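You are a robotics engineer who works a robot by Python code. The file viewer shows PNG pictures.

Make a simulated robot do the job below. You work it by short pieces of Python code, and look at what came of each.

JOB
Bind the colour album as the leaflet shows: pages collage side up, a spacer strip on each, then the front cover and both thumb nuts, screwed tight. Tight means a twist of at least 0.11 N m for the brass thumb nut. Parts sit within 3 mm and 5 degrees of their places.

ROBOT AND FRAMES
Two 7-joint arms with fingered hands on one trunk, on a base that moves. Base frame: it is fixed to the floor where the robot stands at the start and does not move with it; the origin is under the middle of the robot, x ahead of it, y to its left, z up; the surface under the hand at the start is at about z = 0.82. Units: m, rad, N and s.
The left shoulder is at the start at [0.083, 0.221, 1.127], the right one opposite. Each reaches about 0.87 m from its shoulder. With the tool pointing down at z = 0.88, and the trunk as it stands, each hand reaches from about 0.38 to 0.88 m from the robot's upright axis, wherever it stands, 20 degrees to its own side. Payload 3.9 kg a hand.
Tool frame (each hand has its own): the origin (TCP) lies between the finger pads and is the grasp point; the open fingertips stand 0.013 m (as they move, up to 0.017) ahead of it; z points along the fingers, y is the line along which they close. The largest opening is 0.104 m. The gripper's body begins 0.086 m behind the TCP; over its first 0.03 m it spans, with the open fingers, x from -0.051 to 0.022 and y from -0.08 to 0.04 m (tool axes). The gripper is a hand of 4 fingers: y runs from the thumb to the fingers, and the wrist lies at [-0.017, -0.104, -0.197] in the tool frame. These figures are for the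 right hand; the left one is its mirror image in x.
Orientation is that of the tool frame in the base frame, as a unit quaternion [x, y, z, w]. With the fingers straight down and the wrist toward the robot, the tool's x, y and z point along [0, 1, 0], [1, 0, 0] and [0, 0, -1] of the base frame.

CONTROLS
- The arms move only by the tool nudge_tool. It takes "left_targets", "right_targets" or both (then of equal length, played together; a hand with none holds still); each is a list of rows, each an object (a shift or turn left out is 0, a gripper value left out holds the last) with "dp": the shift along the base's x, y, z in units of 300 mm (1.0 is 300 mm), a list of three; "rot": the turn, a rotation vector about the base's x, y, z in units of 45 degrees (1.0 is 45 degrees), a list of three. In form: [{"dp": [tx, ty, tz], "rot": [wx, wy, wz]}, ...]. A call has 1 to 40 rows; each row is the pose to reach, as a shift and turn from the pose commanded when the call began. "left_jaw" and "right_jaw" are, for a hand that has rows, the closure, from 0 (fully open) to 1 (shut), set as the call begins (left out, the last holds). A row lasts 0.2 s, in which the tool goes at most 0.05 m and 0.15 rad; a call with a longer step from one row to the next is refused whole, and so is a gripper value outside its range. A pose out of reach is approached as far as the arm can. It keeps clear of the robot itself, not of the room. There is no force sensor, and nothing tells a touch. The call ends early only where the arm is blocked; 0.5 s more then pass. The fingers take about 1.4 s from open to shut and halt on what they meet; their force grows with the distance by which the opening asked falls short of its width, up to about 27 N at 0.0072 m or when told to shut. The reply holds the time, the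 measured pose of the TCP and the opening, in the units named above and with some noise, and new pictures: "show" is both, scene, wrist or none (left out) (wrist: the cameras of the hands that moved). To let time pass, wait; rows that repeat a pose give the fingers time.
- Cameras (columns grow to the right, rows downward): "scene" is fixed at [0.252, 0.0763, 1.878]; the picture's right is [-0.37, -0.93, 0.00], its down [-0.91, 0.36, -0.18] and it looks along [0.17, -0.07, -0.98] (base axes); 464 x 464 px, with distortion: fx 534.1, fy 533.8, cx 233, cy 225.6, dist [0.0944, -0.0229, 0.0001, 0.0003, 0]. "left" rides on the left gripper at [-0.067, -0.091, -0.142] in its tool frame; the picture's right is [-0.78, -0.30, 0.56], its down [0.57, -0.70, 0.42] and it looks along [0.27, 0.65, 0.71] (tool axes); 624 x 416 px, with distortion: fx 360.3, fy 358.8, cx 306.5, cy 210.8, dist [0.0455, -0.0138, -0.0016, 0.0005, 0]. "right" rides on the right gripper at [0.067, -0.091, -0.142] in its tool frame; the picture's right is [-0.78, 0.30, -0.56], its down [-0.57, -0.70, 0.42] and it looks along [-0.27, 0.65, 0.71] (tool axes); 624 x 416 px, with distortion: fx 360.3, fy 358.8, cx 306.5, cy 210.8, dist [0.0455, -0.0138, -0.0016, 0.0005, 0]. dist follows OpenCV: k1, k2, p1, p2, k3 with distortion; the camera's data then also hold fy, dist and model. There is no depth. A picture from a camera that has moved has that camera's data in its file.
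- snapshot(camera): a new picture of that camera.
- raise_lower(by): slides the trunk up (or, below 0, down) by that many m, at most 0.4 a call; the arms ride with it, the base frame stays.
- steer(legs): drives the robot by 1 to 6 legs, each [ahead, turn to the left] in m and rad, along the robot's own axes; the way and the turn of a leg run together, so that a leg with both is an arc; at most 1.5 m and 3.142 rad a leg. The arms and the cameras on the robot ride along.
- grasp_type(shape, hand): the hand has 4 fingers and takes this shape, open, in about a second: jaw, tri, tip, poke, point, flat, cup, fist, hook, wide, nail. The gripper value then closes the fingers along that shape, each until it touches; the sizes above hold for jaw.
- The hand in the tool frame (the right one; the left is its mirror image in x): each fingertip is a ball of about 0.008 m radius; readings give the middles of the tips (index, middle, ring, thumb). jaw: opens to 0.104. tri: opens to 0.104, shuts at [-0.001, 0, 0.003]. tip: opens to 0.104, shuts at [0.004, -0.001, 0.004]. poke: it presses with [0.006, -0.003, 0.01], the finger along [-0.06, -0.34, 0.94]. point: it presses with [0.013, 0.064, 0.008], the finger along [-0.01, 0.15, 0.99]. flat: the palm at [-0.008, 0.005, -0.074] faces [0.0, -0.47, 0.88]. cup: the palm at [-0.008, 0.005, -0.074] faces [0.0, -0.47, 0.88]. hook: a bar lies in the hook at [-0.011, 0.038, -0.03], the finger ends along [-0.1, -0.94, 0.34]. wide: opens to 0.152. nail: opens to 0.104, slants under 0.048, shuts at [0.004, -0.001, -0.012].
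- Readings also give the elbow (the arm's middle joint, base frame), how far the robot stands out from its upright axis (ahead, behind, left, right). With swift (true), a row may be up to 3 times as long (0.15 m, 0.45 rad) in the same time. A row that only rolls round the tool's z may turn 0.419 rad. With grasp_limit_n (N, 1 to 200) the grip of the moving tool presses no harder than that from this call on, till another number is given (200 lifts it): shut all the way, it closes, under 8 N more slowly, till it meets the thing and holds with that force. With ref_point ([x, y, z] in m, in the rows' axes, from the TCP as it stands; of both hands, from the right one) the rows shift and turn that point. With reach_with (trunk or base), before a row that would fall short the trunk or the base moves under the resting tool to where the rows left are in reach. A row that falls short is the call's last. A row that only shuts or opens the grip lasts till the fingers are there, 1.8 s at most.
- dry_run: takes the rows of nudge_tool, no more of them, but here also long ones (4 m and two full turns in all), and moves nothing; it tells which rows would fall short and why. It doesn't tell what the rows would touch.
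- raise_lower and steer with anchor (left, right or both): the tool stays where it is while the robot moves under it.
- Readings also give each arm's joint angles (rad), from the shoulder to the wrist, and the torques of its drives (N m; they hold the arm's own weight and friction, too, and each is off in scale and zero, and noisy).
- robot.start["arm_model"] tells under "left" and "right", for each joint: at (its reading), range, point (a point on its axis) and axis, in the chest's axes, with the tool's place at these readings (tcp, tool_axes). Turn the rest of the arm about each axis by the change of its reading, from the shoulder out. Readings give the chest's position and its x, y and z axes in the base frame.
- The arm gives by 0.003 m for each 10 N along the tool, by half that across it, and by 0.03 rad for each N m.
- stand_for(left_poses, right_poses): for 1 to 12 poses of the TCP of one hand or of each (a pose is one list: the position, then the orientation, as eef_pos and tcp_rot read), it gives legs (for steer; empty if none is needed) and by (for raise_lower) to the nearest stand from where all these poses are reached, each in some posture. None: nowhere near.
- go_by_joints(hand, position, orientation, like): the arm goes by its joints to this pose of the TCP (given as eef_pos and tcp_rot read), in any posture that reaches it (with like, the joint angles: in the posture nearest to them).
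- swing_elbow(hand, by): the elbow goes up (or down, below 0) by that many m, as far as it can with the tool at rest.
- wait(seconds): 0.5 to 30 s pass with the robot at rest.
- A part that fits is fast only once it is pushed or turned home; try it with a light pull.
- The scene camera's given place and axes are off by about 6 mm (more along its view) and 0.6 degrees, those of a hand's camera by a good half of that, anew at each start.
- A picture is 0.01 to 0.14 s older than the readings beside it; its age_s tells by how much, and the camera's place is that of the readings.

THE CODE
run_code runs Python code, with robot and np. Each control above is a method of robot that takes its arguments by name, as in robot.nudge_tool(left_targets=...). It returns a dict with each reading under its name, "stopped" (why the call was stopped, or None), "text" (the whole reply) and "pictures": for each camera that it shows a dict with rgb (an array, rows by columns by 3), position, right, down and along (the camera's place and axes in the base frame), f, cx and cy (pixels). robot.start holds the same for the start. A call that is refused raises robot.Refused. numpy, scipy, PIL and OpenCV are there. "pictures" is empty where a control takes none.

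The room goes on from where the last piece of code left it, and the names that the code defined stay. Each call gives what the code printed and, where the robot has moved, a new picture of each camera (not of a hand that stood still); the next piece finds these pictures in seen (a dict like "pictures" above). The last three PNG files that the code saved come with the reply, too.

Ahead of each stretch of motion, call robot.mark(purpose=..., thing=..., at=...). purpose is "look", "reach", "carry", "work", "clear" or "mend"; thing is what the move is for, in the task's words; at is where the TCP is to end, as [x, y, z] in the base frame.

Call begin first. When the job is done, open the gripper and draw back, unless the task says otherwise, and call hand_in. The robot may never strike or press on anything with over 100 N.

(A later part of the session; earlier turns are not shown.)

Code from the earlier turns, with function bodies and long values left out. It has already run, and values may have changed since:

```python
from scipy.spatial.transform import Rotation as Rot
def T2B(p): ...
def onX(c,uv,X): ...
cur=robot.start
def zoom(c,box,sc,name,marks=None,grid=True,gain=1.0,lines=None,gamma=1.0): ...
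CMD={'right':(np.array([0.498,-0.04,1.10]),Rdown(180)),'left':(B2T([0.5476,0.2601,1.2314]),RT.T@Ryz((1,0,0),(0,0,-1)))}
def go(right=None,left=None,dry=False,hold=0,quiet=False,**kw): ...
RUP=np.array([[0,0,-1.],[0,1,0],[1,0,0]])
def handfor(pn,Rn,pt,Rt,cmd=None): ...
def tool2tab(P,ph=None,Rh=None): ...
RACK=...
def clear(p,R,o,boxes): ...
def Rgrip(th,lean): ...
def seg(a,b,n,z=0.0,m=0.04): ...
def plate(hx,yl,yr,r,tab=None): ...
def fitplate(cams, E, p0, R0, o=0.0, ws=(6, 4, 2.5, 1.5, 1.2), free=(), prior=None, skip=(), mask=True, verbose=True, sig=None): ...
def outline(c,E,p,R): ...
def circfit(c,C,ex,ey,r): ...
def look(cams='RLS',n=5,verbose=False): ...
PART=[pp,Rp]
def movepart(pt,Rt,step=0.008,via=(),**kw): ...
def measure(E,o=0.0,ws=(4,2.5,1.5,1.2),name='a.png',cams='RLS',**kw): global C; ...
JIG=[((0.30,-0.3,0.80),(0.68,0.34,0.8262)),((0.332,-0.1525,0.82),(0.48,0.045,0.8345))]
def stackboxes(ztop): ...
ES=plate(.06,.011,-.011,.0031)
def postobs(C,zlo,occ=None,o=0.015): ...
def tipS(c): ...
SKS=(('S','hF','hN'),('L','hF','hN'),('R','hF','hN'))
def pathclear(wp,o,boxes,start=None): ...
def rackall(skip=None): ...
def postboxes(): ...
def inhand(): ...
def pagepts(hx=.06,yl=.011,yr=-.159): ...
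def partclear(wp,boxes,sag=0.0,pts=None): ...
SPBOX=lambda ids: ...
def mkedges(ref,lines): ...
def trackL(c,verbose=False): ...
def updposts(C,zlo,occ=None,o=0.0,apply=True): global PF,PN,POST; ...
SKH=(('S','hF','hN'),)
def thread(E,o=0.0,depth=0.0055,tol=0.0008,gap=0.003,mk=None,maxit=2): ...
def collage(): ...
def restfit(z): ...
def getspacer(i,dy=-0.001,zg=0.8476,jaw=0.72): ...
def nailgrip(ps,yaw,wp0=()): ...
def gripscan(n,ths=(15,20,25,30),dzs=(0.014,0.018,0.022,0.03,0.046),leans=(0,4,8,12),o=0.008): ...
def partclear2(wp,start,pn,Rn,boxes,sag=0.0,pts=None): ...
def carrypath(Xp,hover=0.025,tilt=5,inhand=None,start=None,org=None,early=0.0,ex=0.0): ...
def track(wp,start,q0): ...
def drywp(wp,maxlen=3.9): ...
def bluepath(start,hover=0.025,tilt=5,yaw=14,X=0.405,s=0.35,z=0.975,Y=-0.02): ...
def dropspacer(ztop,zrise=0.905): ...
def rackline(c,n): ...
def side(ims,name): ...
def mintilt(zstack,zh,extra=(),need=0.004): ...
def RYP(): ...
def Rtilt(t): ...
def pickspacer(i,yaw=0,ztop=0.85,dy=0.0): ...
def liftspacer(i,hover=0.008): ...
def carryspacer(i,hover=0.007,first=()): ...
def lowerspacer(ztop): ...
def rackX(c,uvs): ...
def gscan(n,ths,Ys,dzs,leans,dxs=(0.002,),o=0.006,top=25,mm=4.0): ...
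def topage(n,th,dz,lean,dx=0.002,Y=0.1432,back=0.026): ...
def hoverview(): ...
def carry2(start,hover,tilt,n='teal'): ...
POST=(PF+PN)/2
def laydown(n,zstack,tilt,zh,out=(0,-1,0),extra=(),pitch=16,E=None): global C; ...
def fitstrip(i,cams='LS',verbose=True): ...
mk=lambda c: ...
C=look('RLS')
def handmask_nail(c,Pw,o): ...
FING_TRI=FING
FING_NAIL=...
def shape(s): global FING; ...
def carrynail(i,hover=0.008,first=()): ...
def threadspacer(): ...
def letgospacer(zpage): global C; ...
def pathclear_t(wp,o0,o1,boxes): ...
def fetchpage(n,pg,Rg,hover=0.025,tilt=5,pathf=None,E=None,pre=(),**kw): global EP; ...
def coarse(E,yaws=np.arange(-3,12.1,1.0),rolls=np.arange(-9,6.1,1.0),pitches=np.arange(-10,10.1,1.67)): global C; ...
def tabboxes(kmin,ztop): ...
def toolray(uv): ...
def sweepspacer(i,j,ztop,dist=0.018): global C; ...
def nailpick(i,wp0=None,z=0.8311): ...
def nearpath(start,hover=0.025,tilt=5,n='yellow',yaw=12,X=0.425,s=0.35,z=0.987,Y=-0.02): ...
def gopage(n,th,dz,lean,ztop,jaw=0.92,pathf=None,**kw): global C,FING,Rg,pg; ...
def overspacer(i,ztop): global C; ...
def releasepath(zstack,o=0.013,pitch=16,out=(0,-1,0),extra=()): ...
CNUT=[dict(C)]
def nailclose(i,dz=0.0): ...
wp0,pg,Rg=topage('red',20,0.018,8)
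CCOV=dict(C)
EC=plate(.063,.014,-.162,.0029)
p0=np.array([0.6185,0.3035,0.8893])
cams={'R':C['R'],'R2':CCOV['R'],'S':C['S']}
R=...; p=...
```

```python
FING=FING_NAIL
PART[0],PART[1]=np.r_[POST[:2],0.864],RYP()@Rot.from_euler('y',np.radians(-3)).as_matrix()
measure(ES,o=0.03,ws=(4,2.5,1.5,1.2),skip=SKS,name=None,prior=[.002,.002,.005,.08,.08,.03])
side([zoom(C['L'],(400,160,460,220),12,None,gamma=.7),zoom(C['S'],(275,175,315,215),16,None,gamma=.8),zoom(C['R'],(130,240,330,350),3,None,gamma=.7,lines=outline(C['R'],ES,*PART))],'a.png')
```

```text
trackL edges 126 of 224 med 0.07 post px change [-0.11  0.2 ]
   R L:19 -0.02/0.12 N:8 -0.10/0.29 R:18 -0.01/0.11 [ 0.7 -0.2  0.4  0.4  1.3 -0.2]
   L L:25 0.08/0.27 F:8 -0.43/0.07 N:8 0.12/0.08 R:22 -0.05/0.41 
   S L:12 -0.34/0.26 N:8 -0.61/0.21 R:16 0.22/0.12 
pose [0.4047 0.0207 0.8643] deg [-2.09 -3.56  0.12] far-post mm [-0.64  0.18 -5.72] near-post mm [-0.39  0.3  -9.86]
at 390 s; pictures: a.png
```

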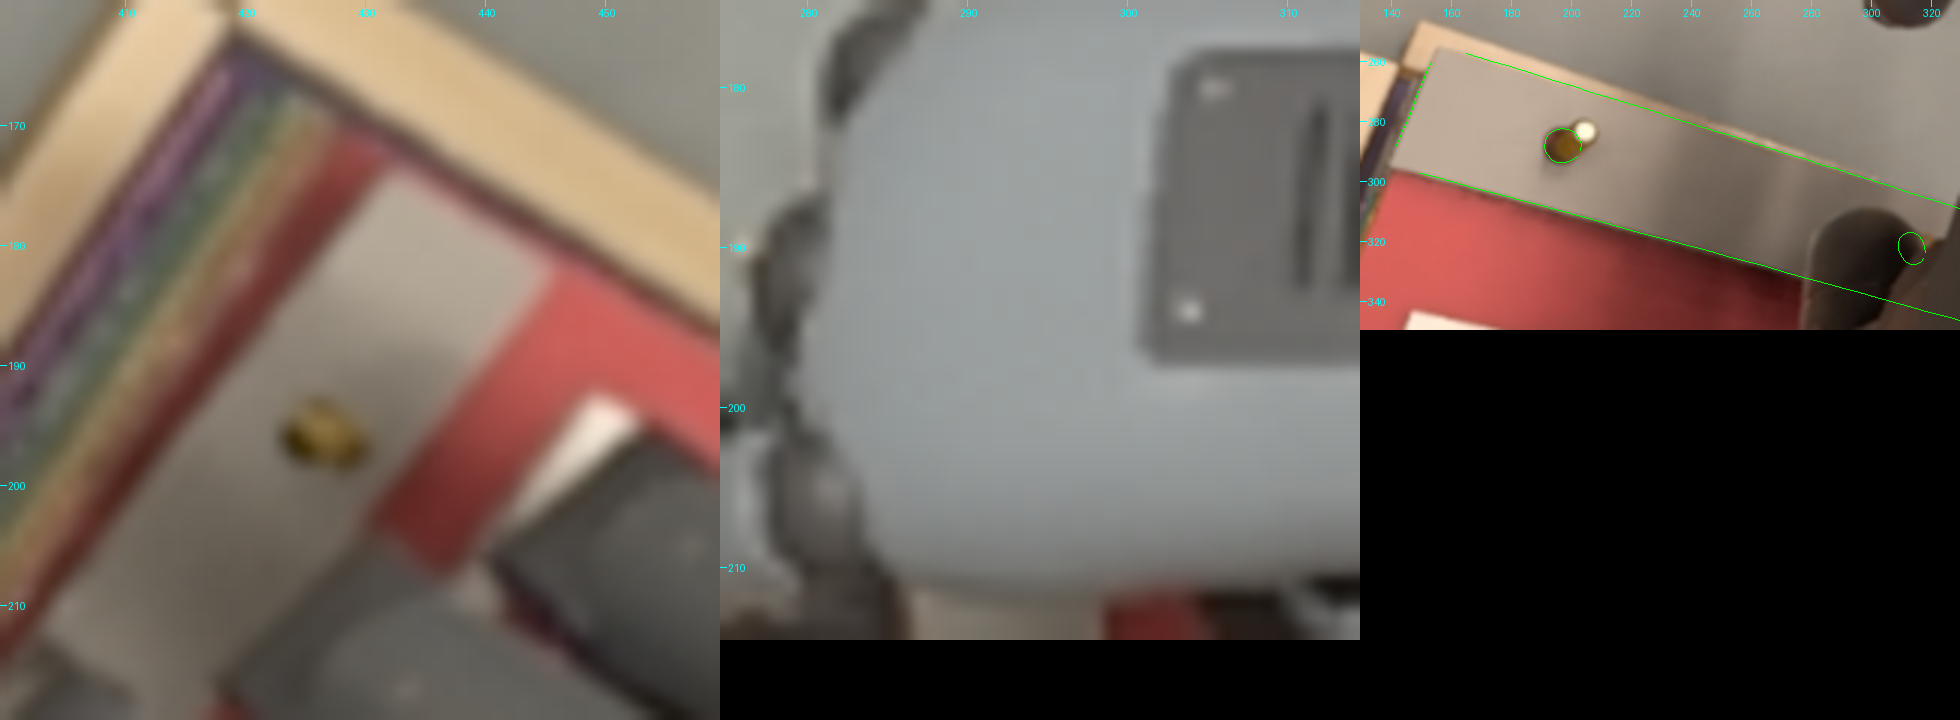

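```python
p,R=CMD['right'];f=np.array(cur['right_fingertips']);print(f,np.degrees(np.arctan2(R[1,1],R[0,1])))
T=lambda x,y,z:np.array([x,y,z])-R@f[0]
wp=[(T(0.332,0.0225,0.893),R,0.03,1.5),(T(0.331,0.0225,0.8645),R,0.01)]
wp2=[(T(0.3355,0.0225,0.8645),R,0.003),(T(0.3385,0.0225,0.8645),R,0.001)]
tx=drywp(wp+wp2)[1];print(tx[:200]);print(pathclear(wp,0.031,JIG+postboxes()+stackboxes(0.862)))
if 'every row is in reach' in tx:
    robot.mark(purpose='mend',thing='spacer strip',at=list(T2B(wp2[-1][0])))
    go(right=wp+wp2)
    print(np.round(tool2tab(cur['right_fingertips'])[[0,3]],4),cur['right_joint torques'])
    PART[0],PART[1]=np.r_[POST[:2],0.863],RYP()@Rot.from_euler('y',np.radians(-1.8)).as_matrix()
    measure(ES,o=0.03,ws=(5,4,2.5,1.5,1.2),skip=SKS,name=None,cams='LS',prior=[.002,.002,.005,.08,.08,.03])
    side([zoom(C['L'],(360,155,470,275),7,None,gamma=.7,lines=outline(C['L'],ES,np.r_[POST[:2],0.8615],RYP())),zoom(C['S'],(265,175,335,265),9,None,gamma=.8)],'a.png')
```

```text
[[ 0.0086  0.0229 -0.0112]
 [-0.0103 -0.0038 -0.046 ]
 [-0.0297 -0.0073 -0.0541]
 [ 0.0013 -0.0255 -0.0132]] 77.00508055057178
every row is in reach
right fingertips at the last pose, as now bent (base frame): [[0.33, -0.078, 0.865], [0.334, -0.111, 0.899], [0.349, -0.123, 0.907], [0.313, -0.123, 0.867]]
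(np.float64(5.4), 'i', 7, 8)
right 12 rows t 392.8 at [ 0.3412 -0.0019  0.8535] err mm [-0.3 -0.2  0.3] mrad [-4. -1.  3.] open 0.0312 q [-0.16  0.98 -0.77  2.41  0.55 -0.89 -0.04] elbow [ 0.18 -0.42  1.09]
[[ 0.3381  0.0224  0.8647]
 [ 0.3345 -0.0264  0.8669]] [3.36, 6.7, 3.14, 4.31, -0.93, 0.85, -0.05]
  trackL edges 121 of 224 med 0.06 post px change [0.14 0.09]
   L L:27 -0.00/0.25 F:8 -0.06/0.18 R:21 -0.01/0.10 
   S L:27 -0.16/0.49 F:8 0.13/0.18 R:14 0.05/0.14 
pose [0.4048 0.0221 0.8663] deg [-2.03 -2.34 -0.76] far-post mm [-0.43  0.98 -4.51] near-post mm [-0.25  2.21 -7.18]
at 393 s; pictures: scene, right, a.png
```

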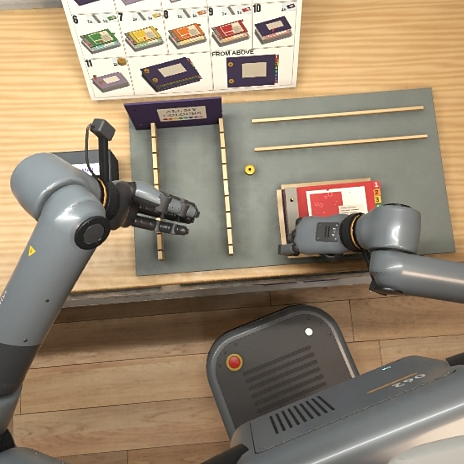

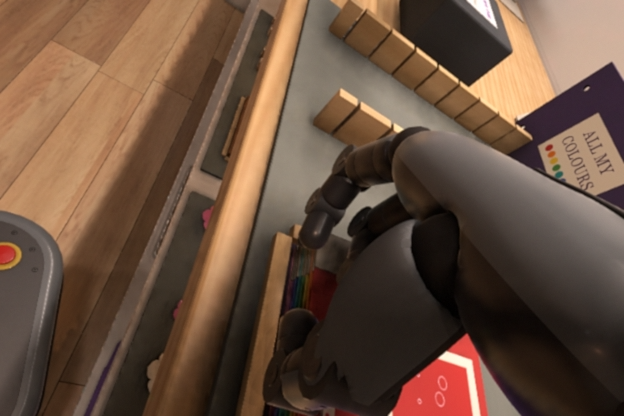

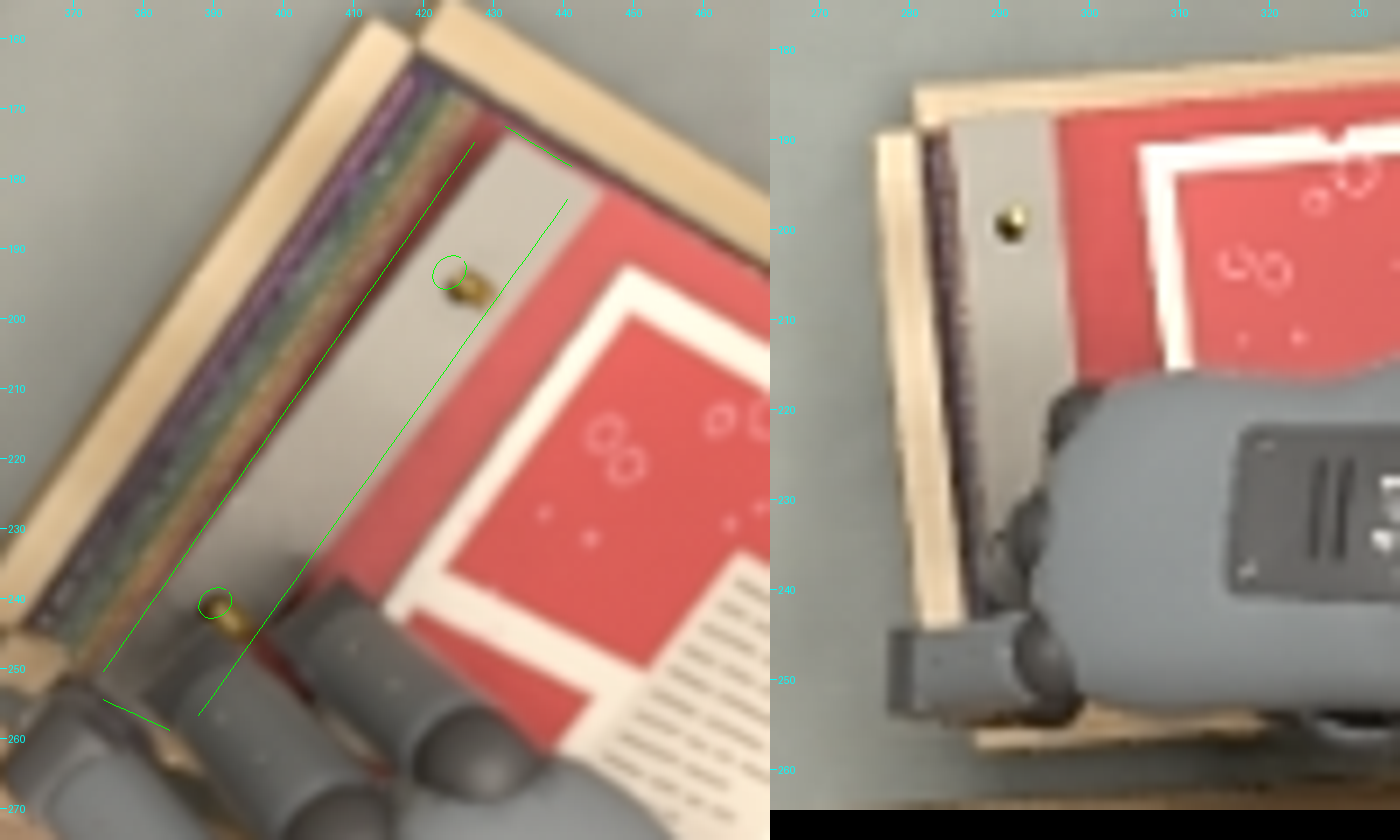

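```python
p,R=CMD['right']
go(right=[(p+[0.002,0,-0.001],R,0.001)])
print(np.round(tool2tab(cur['right_fingertips'])[[0,3]],4),cur['right_fingertips'][0],cur['right_joint torques'])
C=look('RLS')
side([zoom(C['L'],(360,155,470,275),7,None,gamma=.7,lines=outline(C['L'],ES,np.r_[POST[:2],0.8615],RYP())),zoom(C['R'],(270,200,370,320),7,None,gamma=.55)],'a.png')
```

```text
right 4 rows t 394.1 at [ 0.3433 -0.0024  0.8524] err mm [-0.2 -0.7  0.2] mrad [-4. -3.  5.] open 0.0313 q [-0.15  0.98 -0.77  2.4   0.56 -0.88 -0.04] elbow [ 0.18 -0.42  1.09]
[[ 0.3391  0.0215  0.8644]
 [ 0.3367 -0.0269  0.8657]] [0.0096, 0.0223, -0.0119] [3.48, 6.09, 3.21, 4.05, -1.24, 0.68, 0.01]
at 394 s; pictures: scene, a.png
```

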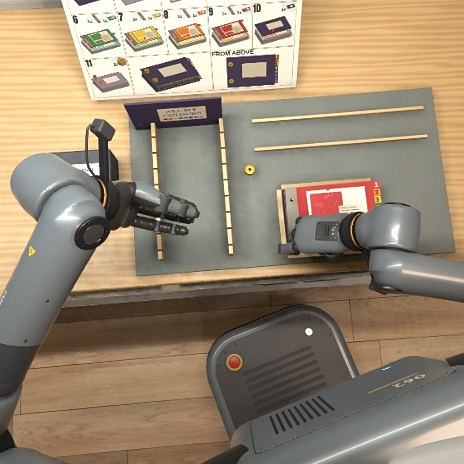

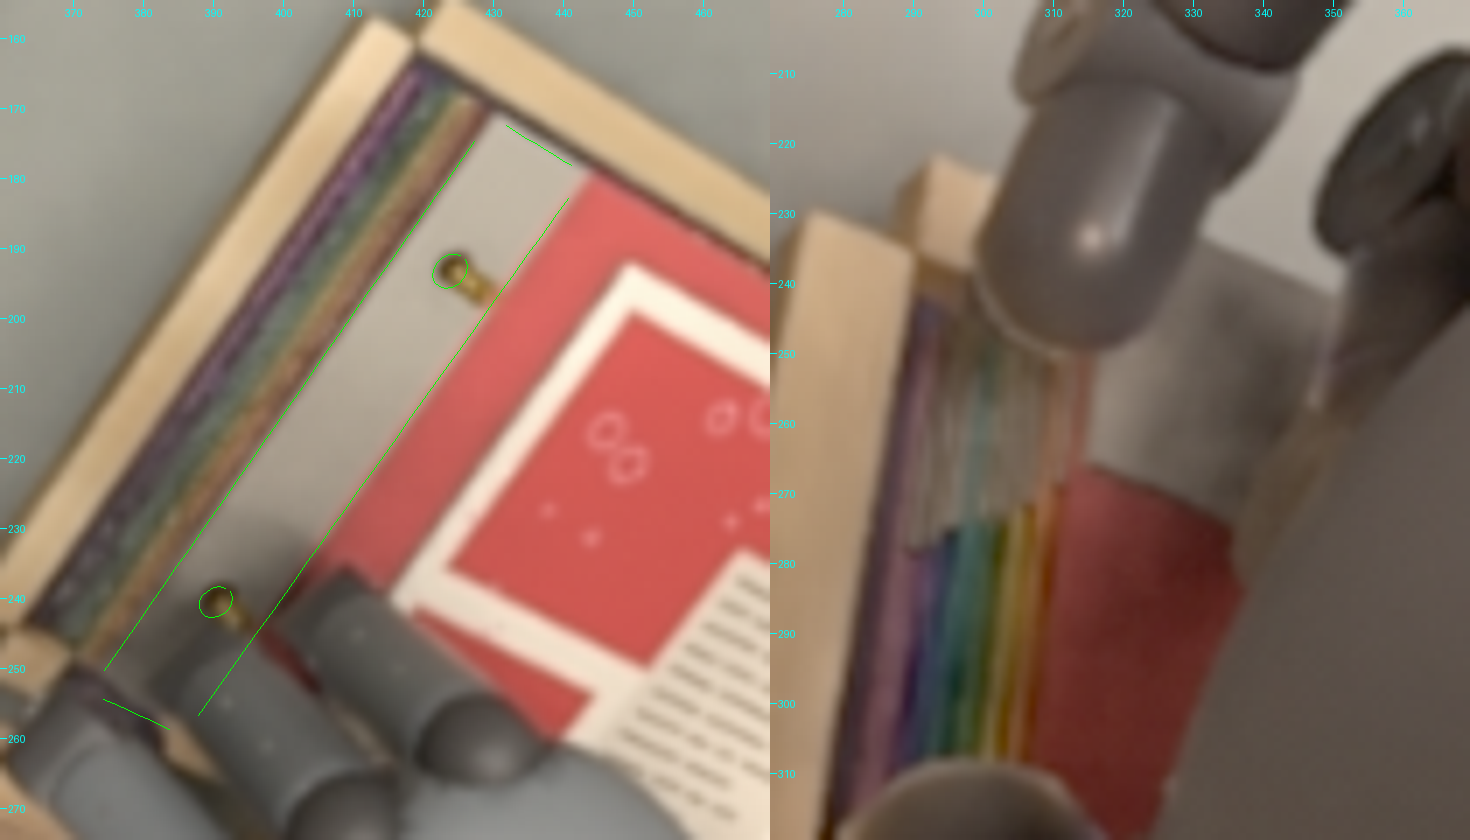

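```python
FING=FING_TRI
ORG=np.array([0.6195,0.3035,0.8897]);ZS=0.8615;ex=tabboxes(1,ZS-0.002)
def covertilt(th,ln,Y,z,zh=0.867,need=0.003):
    Rg=Rgrip(th,ln);pg=np.array([ORG[0]+0.002,Y,z])
    for t in np.arange(3,18,.5):
        ph,Rh=handfor(ORG,RUP,np.r_[POST[:2],zh],Rtilt(t),cmd=(pg,Rg))
        if clear(ph,Rh,0.004,JIG+stackboxes(ZS)+ex)[0]>need: return t
for th in(20,30):
    for ln in(8,12,16):
        print(th,ln,[covertilt(th,ln,Y,0.936) for Y in(0.149,0.151,0.154)])
```

```text
20 8 [np.float64(10.0), np.float64(10.5), np.float64(10.5)]
20 12 [np.float64(9.5), np.float64(9.5), np.float64(10.0)]
20 16 [np.float64(9.0), np.float64(9.0), np.float64(9.0)]
30 8 [np.float64(10.0), np.float64(10.5), np.float64(10.5)]
30 12 [np.float64(9.5), np.float64(9.5), np.float64(10.0)]
30 16 [np.float64(9.0), np.float64(9.0), np.float64(9.0)]
at 394 s; pictures: none, as the robot has not moved
```

```python
p,R=CMD['right']
robot.mark(purpose='clear',thing='spacer strip',at=list(T2B((0.36,0.0,0.902))))
go(right=[(p+[-0.005,0,0.002],R,0.004,1.2),(p+[-0.004,0,0.035],R,0.02),((0.36,0.0,0.903),R,0.02)])
RACK['cover']=(0.6195,0)
def coverpath(start,hover=0.028,tilt=6):
    w=carrypath(0,hover,tilt,start=start,org=ORG);w[3]=(w[3][0]+[0,0,0.012],)+w[3][1:];w[4]=(w[4][0]+[0,0,0.004],)+w[4][1:];return w
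gopage('cover',20,0.0127,10,0.863,jaw=0.86,back=0.034,Y=0.151,pathf=coverpath)
w2=coverpath((pg,Rg));print(partclear2(w2,(pg,Rg),ORG,RUP,postboxes(),sag=0.12,pts=pagepts(.063,.014,-.162)))
CCOV2=dict(C)
zoom(C['R'],(60,200,400,416),3.5,'b.png',gamma=.6,lines=outline(C['R'],EC,ORG,RUP));
```

```text
right 6 rows t 395.7 at [ 0.3608 -0.0002  0.9021] err mm [ 0.8 -0.2 -0.9] mrad [-6. -1.  3.] open 0.0309 q [-0.08  1.04 -0.67  2.5   0.69 -0.98  0.01] elbow [ 0.2  -0.42  1.11]
path (np.float64(9.9), 'i', 16, 17)
[210. 210. 210. 210. 206. 192. 181. 179. 179. 175. 153. 122.  92.  63.  39.  25.  29.  32.  23.  27.  25.  19.  17.]
right 17 rows t 400.8 at [0.6148 0.1203 0.9464] err mm [-0.8  0.7 -0.1] mrad [ 3.  0. -3.] open 0.0135 q [-0.01  0.06 -0.3   1.76  0.34 -0.42  1.02] elbow [ 0.16 -0.19  0.98]
[[0.6299 0.1242 0.9533]
 [0.6304 0.1182 0.9355]
 [0.598  0.0613 0.9361]
 [0.5992 0.1261 0.9448]]
[214. 214. 214. 214. 210. 195. 183. 178. 178. 175. 153. 121.  90.  60.  32.  12.  20.  24.  10.  14.  12.   7.   5.]
at 401 s; pictures: scene, right, a.png, b.png
```

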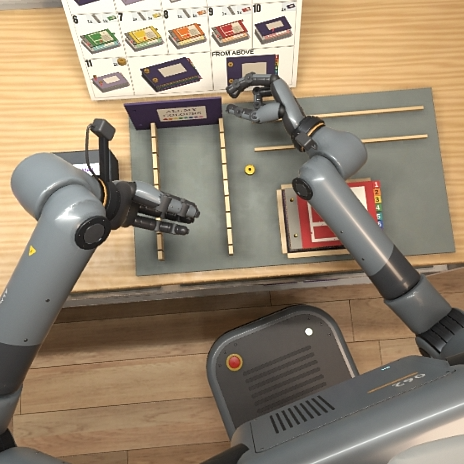

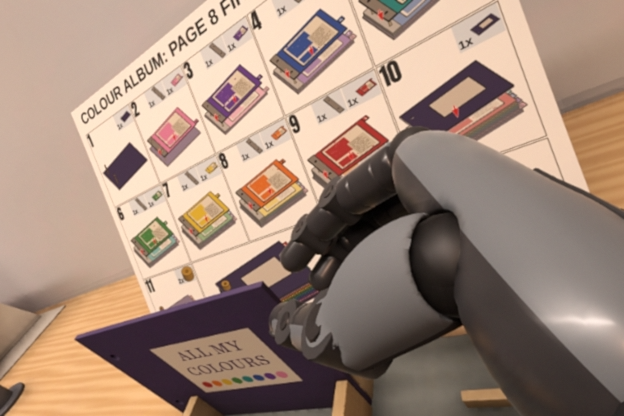

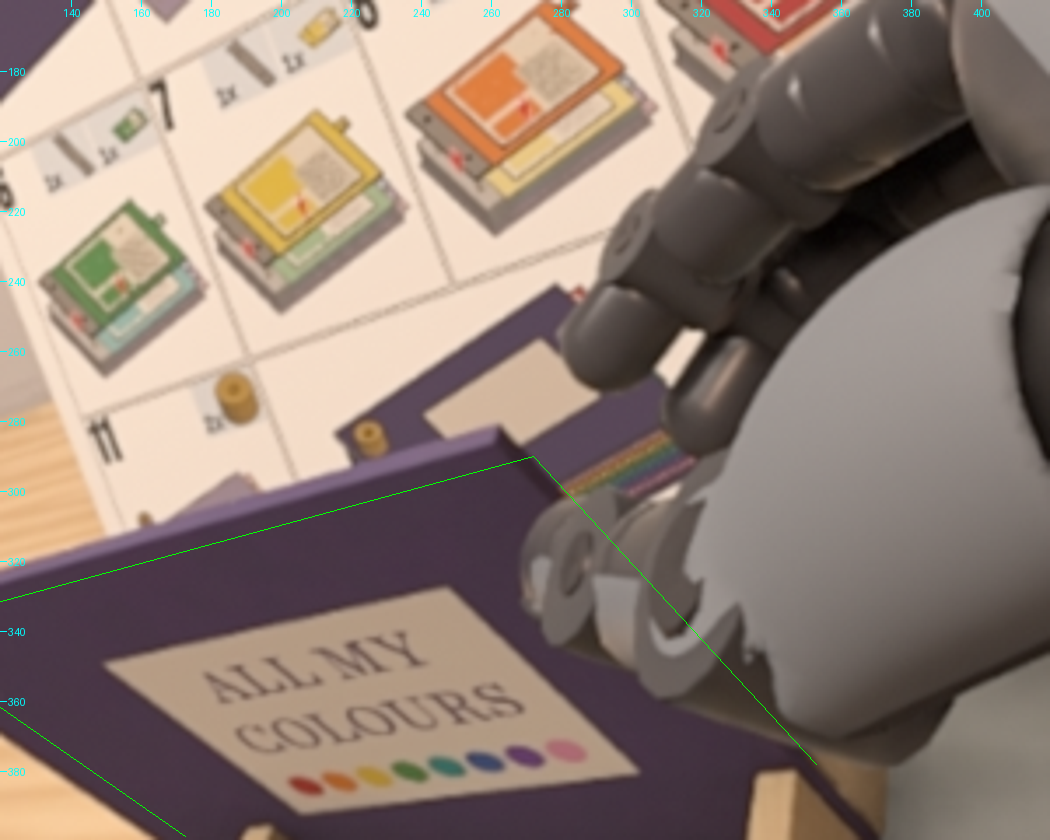

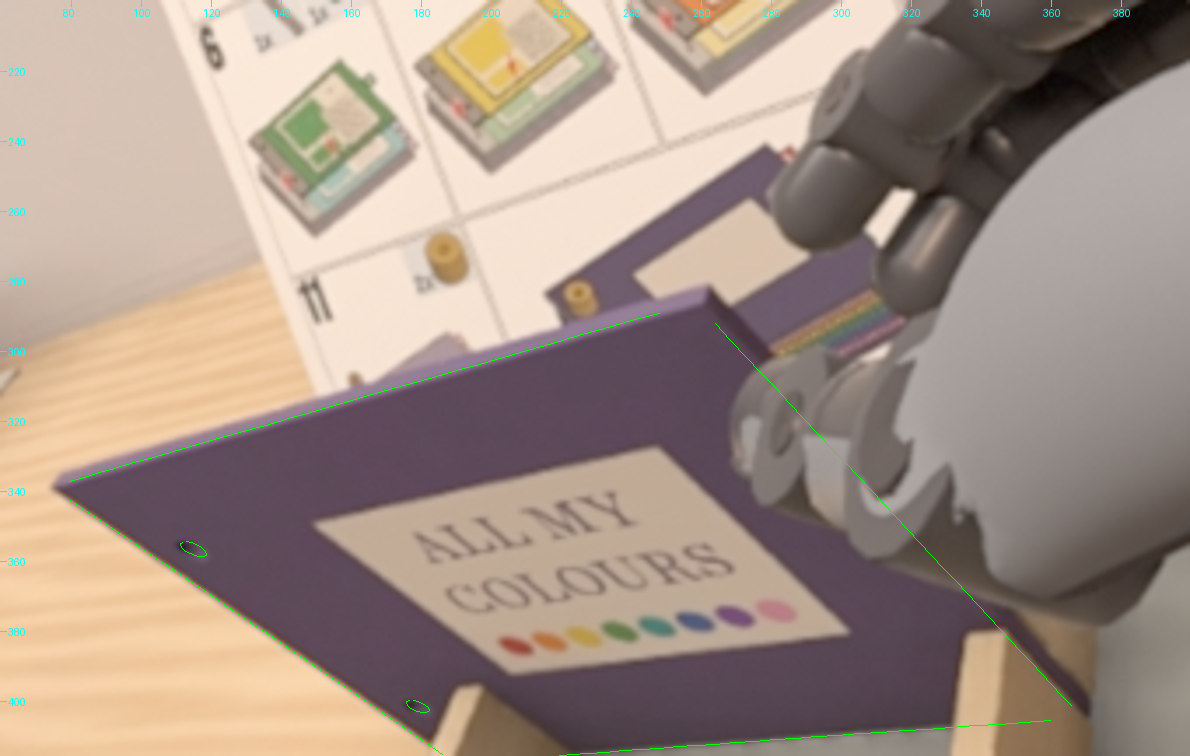

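```python
lab=np.array([(onX(C['R'],np.array([u],float),0.6193)-ORG)@RUP for u in[(149,349),(247.5,327),(302.5,380),(205.5,392)]]);print(np.round(lab*1e3,1))
x1=lab[:2,0].mean();x0=lab[2:,0].mean();y1=lab[[0,3],1].mean();y0=lab[1:3,1].mean();print(x0,x1,y0,y1)
fetchpage('cover',pg,Rg,hover=0.032,tilt=6,pathf=coverpath,E=EC)
hoverview()
```

```text
[[  35.1  -40.8    0.2]
 [  35.2 -132.5    0.2]
 [ -25.2 -132.5    0.2]
 [ -25.7  -40.5    0.2]]
-0.02545376701208385 0.03517748858909525 -0.13247422756672503 -0.04063598344384453
right 6 rows t 402.3 at [0.6221 0.1518 0.9345] err mm [ 0.6  0.8 -0.5] mrad [ 0.  2. -3.] open 0.0135 q [ 0.05  0.02 -0.33  1.64  0.24 -0.35  1.1 ] elbow [ 0.17 -0.18  0.98]
[[0.0074, 0.0066, 0.0042], [-0.0116, 0.0066, 0.0045], [-0.0301, -0.0073, -0.0584], [-0.0011, -0.0066, 0.0022]]
right 23 rows t 408.8 at [ 0.4513 -0.1314  0.919 ] err mm [ 0.1 -0.3  0.9] mrad [3. 4. 5.] open 0.0 q [-0.2   1.2  -0.13  2.05  1.74 -1.28  1.82] elbow [ 0.2  -0.45  1.16]
[[0.0074, 0.0066, 0.0042], [-0.0104, 0.0068, 0.003], [-0.0302, -0.0041, -0.0652], [-0.0011, -0.0066, 0.0022]]
coarse [[234.2, -9.0, -1.7, 3.0], [233.8, -9.0, -1.7, 2.0], [224.2, -9.0, -1.7, 1.0]]
  trackL edges 126 of 224 med 0.06 post px change [0.07 0.16]
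   R L:30 0.00/0.20 F:30 0.02/0.09 N:30 0.10/0.18 R:3 0.03/0.05 hF:16 0.12/0.17 hN:16 0.20/0.16 [-0.3  0.  -0.4 -1.2 -0.9 -1. ]
   L L:30 0.24/0.39 F:28 0.25/0.48 N:30 0.16/0.12 R:22 0.05/0.33 hF:16 -0.14/0.09 hN:16 -0.25/0.19 
   S L:30 -0.37/0.23 F:30 0.07/0.19 N:29 -0.03/0.49 R:24 0.29/0.18 
pose [0.4    0.0115 0.8816] deg [-14.9   -1.39   3.36] far-post mm [-5.29 -7.02  9.92] near-post mm [ -5.03 -10.94   8.98]
(array([ 0.0034, -0.0043,  0.1563]), array([[ 0.955 ,  0.2956,  0.0233],
       [ 0.0267, -0.0073, -0.9996],
       [-0.2953,  0.9553, -0.0148]]))
at 409 s; pictures: scene, right, a.png, b.png
```

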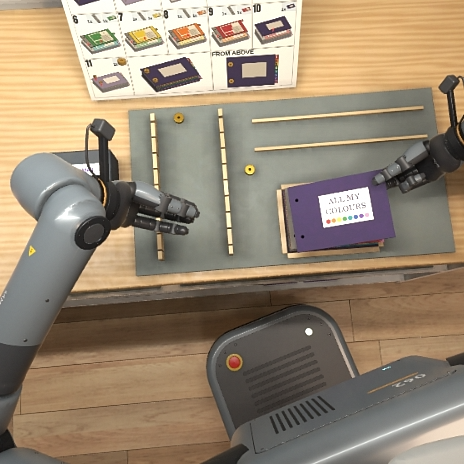

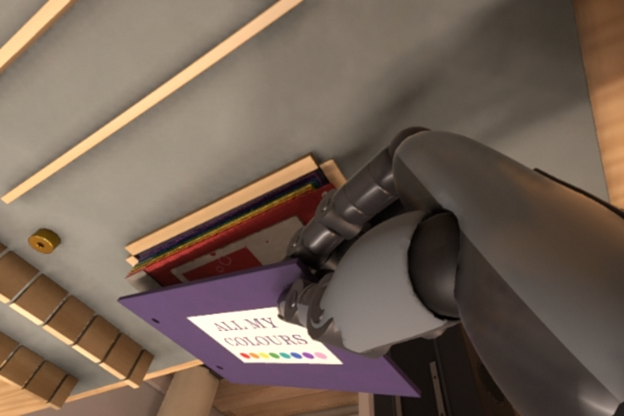

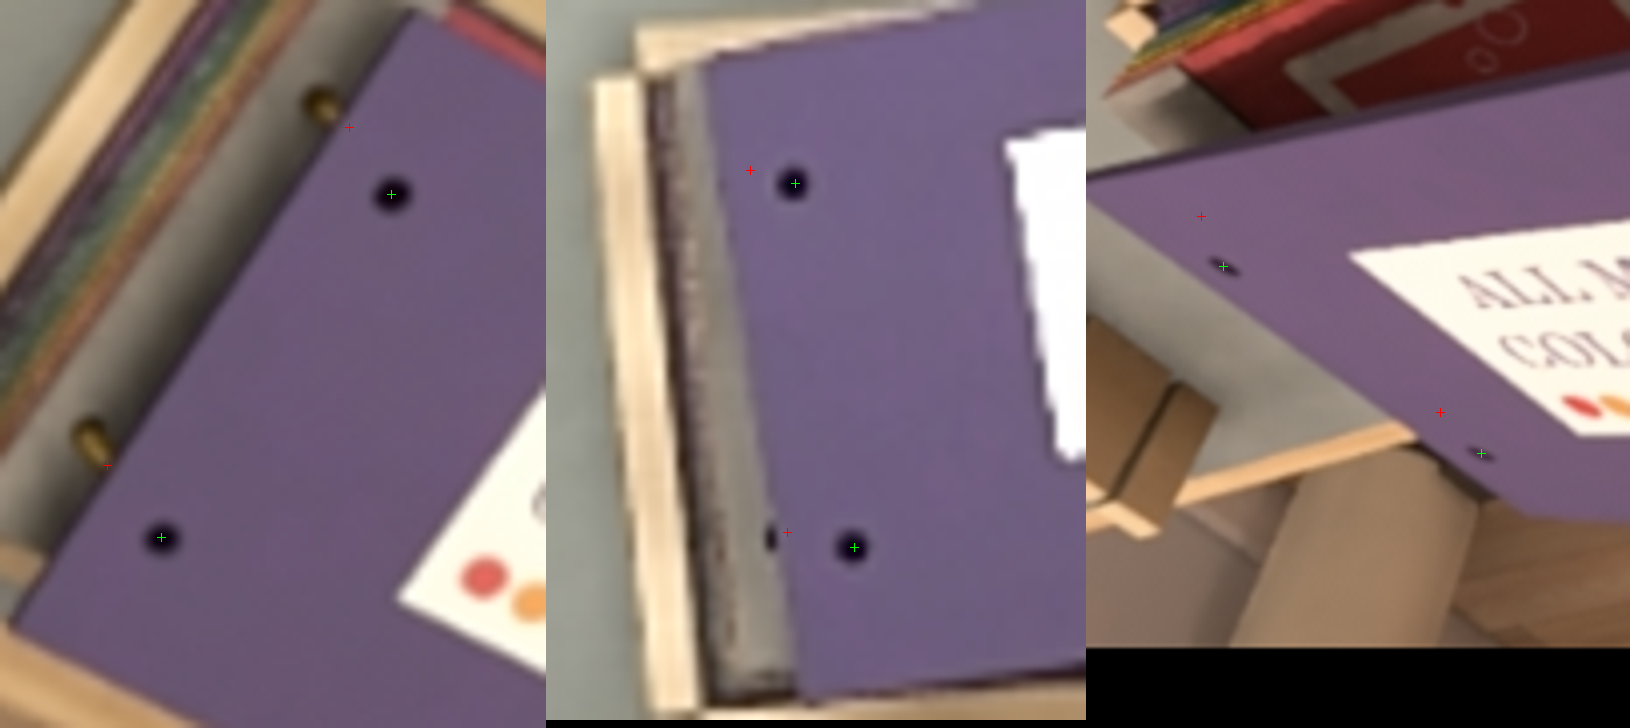

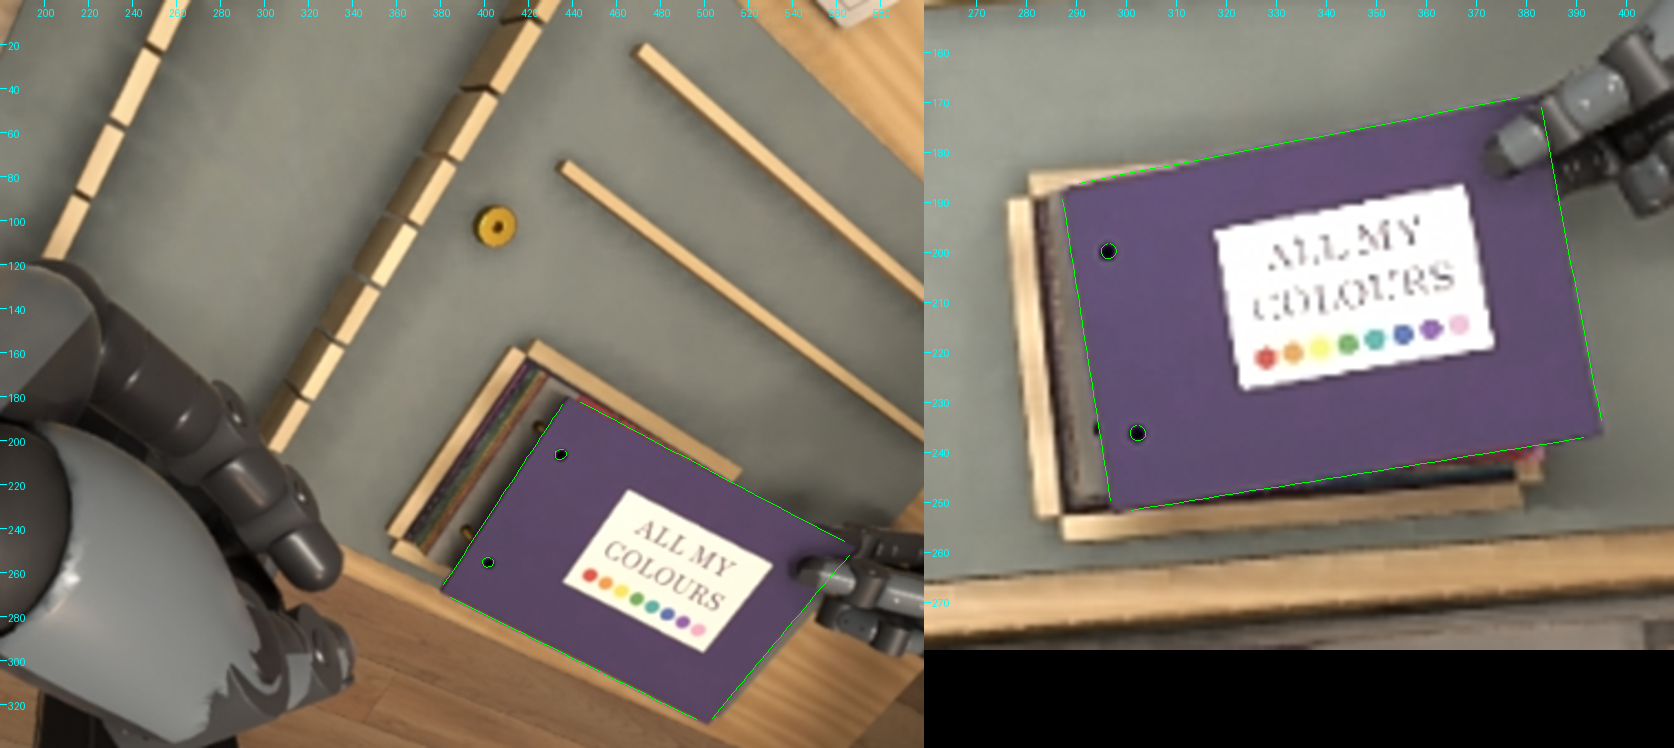

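```python
EP=dict(EC)
EP.update({'lL':seg((x0,y1),(x1,y1),16),'lR':seg((x1,y0),(x0,y0),16),'lF':seg((x1,y1),(x1,y0),16),'lN':seg((x0,y0),(x0,y1),16)})
for k in('lL','lR','lF','lN'): EP[k]=(EP[k][0]+[0,0,0.0002],EP[k][1])
EPL=EP;EP=EC
t=mintilt(ZS,0.8672,ex,need=0.0);print(t)
movepart(POST+[0,0,.007],Rtilt(max(t,10.5)),step=0.005)
measure(EP,skip=SKH);print(inhand(),cur['right_fingertips'])
```

```text
12.5
right 5 rows t 410.5 at [ 0.4492 -0.1266  0.909 ] err mm [ 0.3 -0.5  0.3] mrad [-2. -0. -2.] open 0.0 q [-0.24  1.17 -0.13  2.05  1.74 -1.23  1.84] elbow [ 0.19 -0.45  1.15]
  trackL edges 124 of 224 med 0.06 post px change [0.2  0.02]
   R L:30 -0.05/0.08 F:30 0.00/0.10 N:30 0.20/0.23 hF:16 0.15/0.13 hN:16 0.18/0.19 [ 0.4  0.9 -0.3 -2.7  1.1 -1.3]
   L L:30 0.06/0.21 F:30 0.09/0.12 N:27 0.04/0.31 R:24 -0.01/0.18 hF:16 -0.14/0.40 hN:16 -0.10/0.56 
   S L:5 -0.65/0.55 F:30 -0.01/0.12 N:28 0.15/0.45 R:25 0.52/0.23 
pose [0.4053 0.0198 0.877 ] deg [-12.82  -0.15   0.05] far-post mm [ 0.02 -0.8   4.84] near-post mm [ 0.14 -0.54  4.87]
(array([ 0.002 , -0.0037,  0.1562]), array([[ 0.9559,  0.2928,  0.0234],
       [ 0.0268, -0.0076, -0.9996],
       [-0.2925,  0.9562, -0.0151]])) [[0.0074, 0.0066, 0.0042], [-0.0104, 0.0068, 0.003], [-0.0302, -0.0041, -0.0652], [-0.0011, -0.0066, 0.0022]]
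at 410 s; pictures: scene, right, a.png
```

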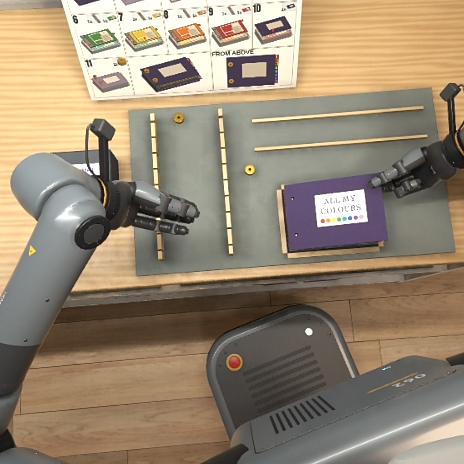

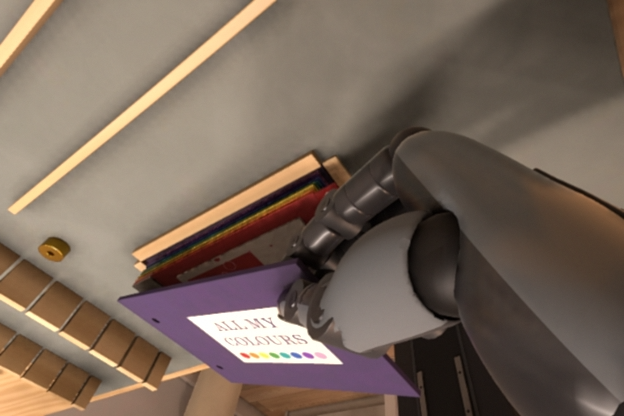

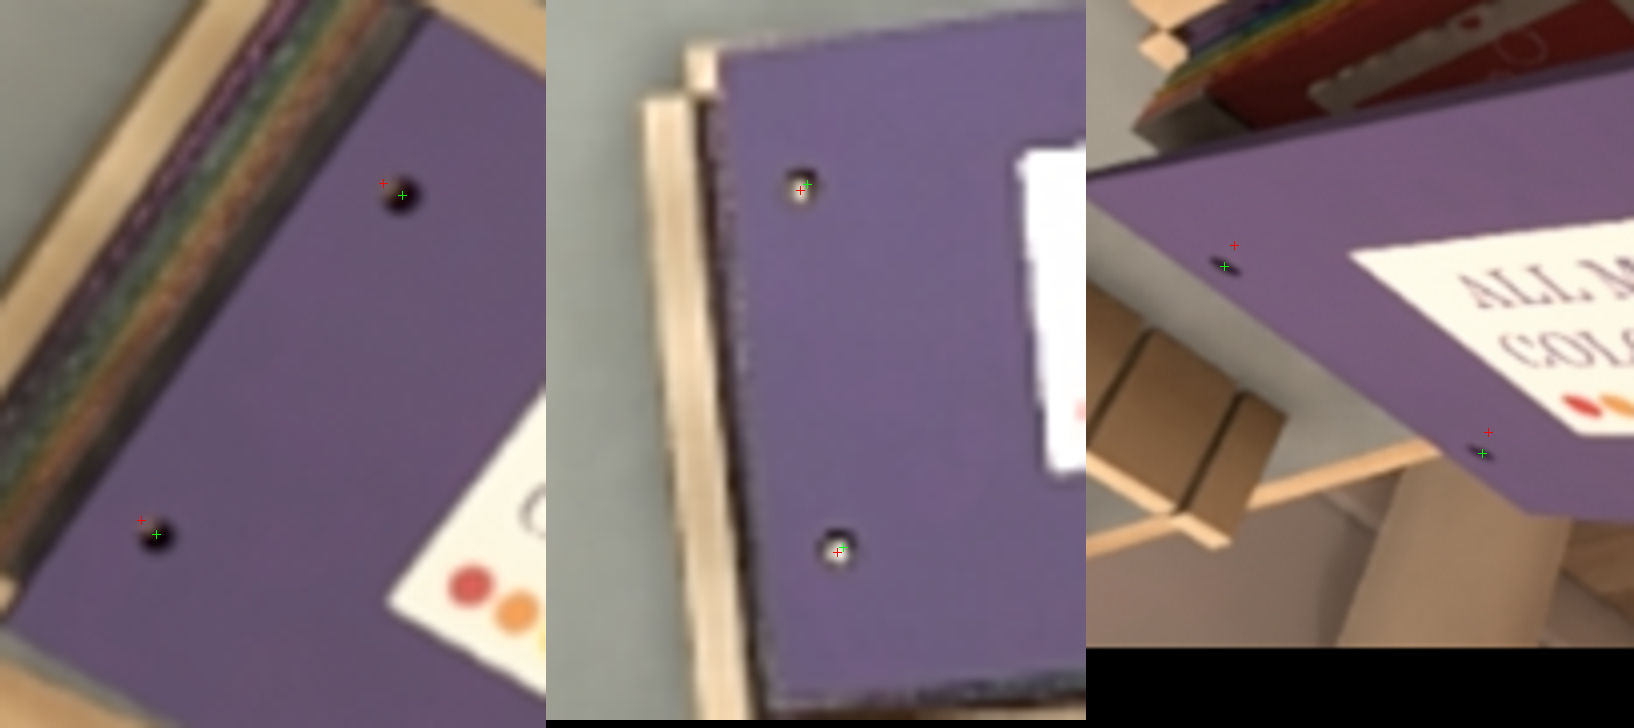

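```python
p,R=CMD['right'];d=np.array([0,0.0004,-0.009])
go(right=[(p+d,R,0.0025)]);PART[0]=PART[0]+d
print(cur['right_joint torques'])
measure(EP,skip=SKS,ws=(6,4,2.5,1.5,1.2));print(inhand()[0])
```

```text
right 5 rows t 411.6 at [ 0.4499 -0.1259  0.9004] err mm [ 1.  -0.1  0.7] mrad [-2. -0. -2.] open 0.0 q [-0.23  1.15 -0.16  2.03  1.72 -1.22  1.83] elbow [ 0.19 -0.45  1.15]
[4.76, 12.85, 5.58, 2.16, -0.04, 0.46, -0.12]
  trackL edges 125 of 224 med 0.05 post px change [ 0.01 -0.04]
   R L:30 -0.00/0.08 F:30 -0.04/0.16 N:30 0.04/0.33 R:4 -0.14/0.07 [-0.2  0.3 -0.  -1.5 -0.3 -1.2]
   L L:30 0.44/0.24 F:30 0.06/0.16 N:27 0.22/0.34 R:24 0.03/0.09 
   S L:30 -0.42/0.15 F:30 0.08/0.23 N:25 0.01/0.41 R:25 0.11/0.14 
pose [0.4056 0.0212 0.8707] deg [-12.41   0.08   0.25] far-post mm [ 0.37  0.63 -1.62] near-post mm [ 0.49  0.69 -1.29]
[ 0.0017 -0.0061  0.1563]
at 412 s; pictures: scene, right, a.png
```

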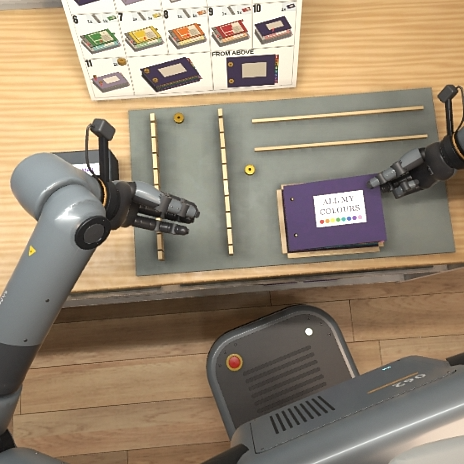

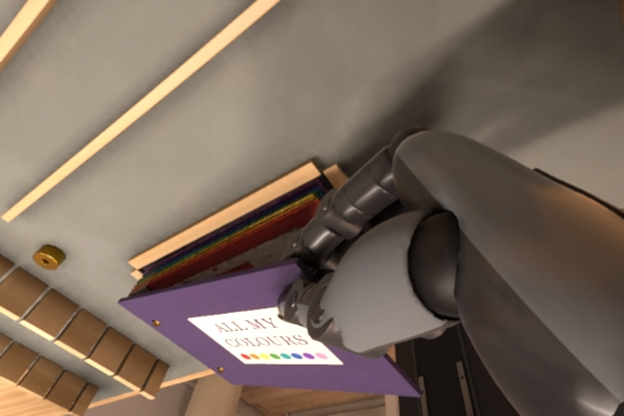

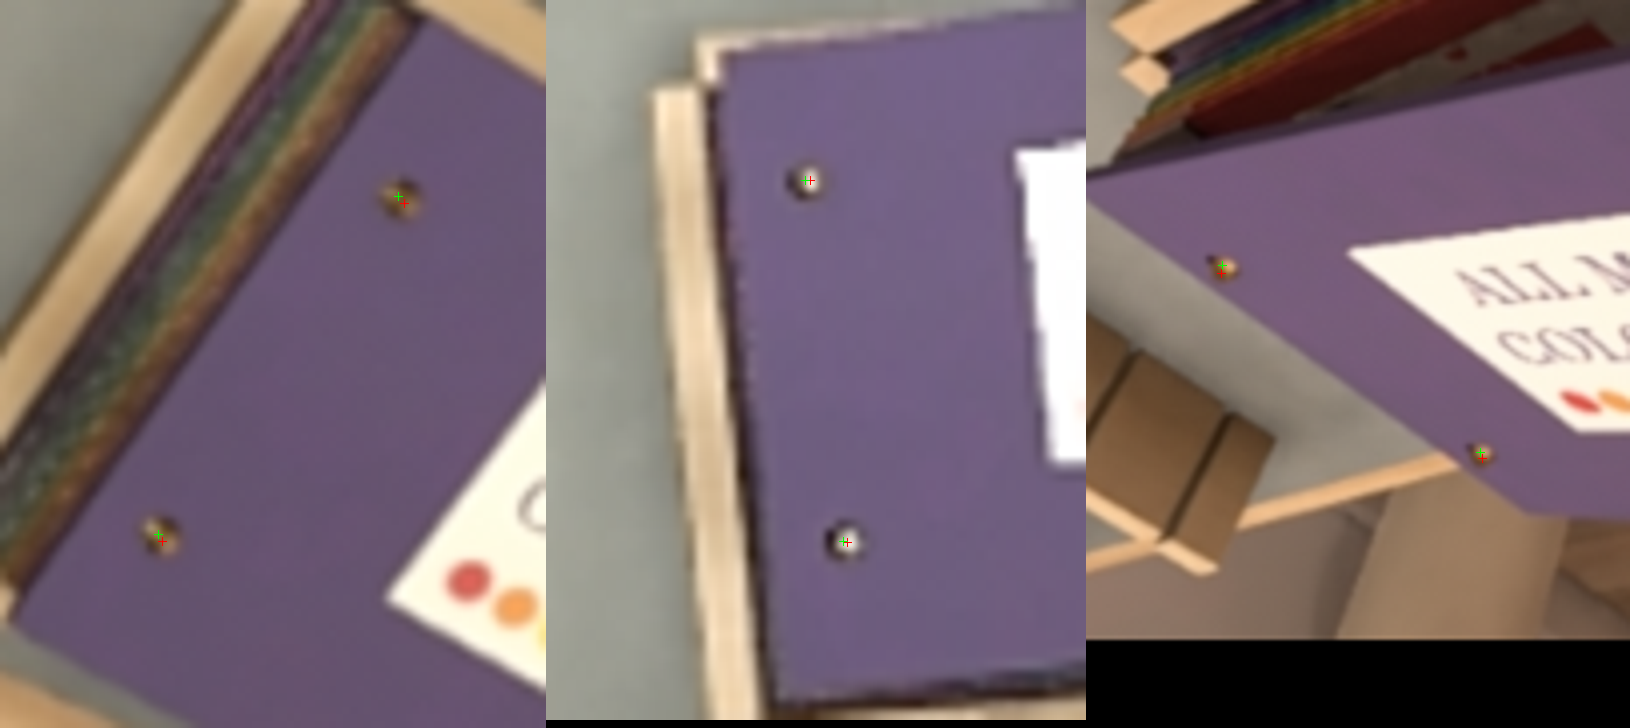

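```python
SLIDE=0.042
laydown('front cover',ZS,13.0,0.868,extra=ex,out=(0.0,-1,0))
PART[0],PART[1]=np.r_[POST[:2],0.8648],RYP()
measure(EPL,o=0.013,skip=SKS,ws=(4,2.5,1.5,1.2),prior=[.003]*3+[.03]*3)
side([zoom(C['L'],(350,140,560,330),4,None,gamma=.7,lines=outline(C['L'],EPL,*PART)),zoom(C['R'],(0,200,340,416),3,None,gamma=.6)],'b.png')
```

```text
clearance (np.float64(0.0032066354724895486), np.str_('m'))
right 2 rows t 412.3 at [ 0.449  -0.1256  0.8999] err mm [0.4 1.  1.2] mrad [-1.  3. -4.] open 0.0 q [-0.23  1.16 -0.16  2.03  1.72 -1.22  1.83] elbow [ 0.19 -0.45  1.15]
  lay-down z 0.8987 -> 0.8907 0.8827 clear mid (np.float64(0.004476642505346641), np.str_('m')) end (np.float64(0.010974929405973232), np.str_('i'))
right 13 rows t 417.4 at [ 0.4491 -0.1881  0.8974] err mm [ 0.5 -0.5  0.7] mrad [-4.  1.  0.] open 0.0124 q [-0.36  1.35 -0.09  2.13  1.57 -1.18  1.94] elbow [ 0.19 -0.47  1.21]
  trackL edges 122 of 224 med 0.05 post px change [-0.   -0.03]
  trackL edges 122 of 224 med 0.05 post px change [-0.01 -0.03]
   R L:3 0.34/0.02 F:30 -0.07/0.59 N:6 0.19/0.10 R:12 -0.04/0.07 lL:8 -0.03/0.07 lR:16 1.77/0.14 lF:16 0.10/0.08 lN:10 0.01/0.08 [ 0.   0.2 -0.1 -0.7 -0.2 -1.3]
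   L L:29 0.11/0.07 F:30 -0.04/0.15 N:30 0.63/0.16 R:30 -0.12/0.12 lL:16 0.15/0.05 lR:16 0.18/0.03 lF:16 -0.10/0.07 lN:16 0.04/0.07 
   S L:30 -0.09/0.14 F:30 0.34/0.11 N:30 -0.11/0.17 R:26 0.35/0.24 lL:16 -0.03/0.16 lR:16 0.62/0.15 lF:16 0.06/0.16 lN:16 -0.06/0.13 
pose [0.406  0.0207 0.8647] deg [ 0.21  0.19 -0.16] far-post mm [ 0.78 -0.04 -7.66] near-post mm [ 0.9   0.5  -7.23]
at 417 s; pictures: scene, right, a.png, b.png
```

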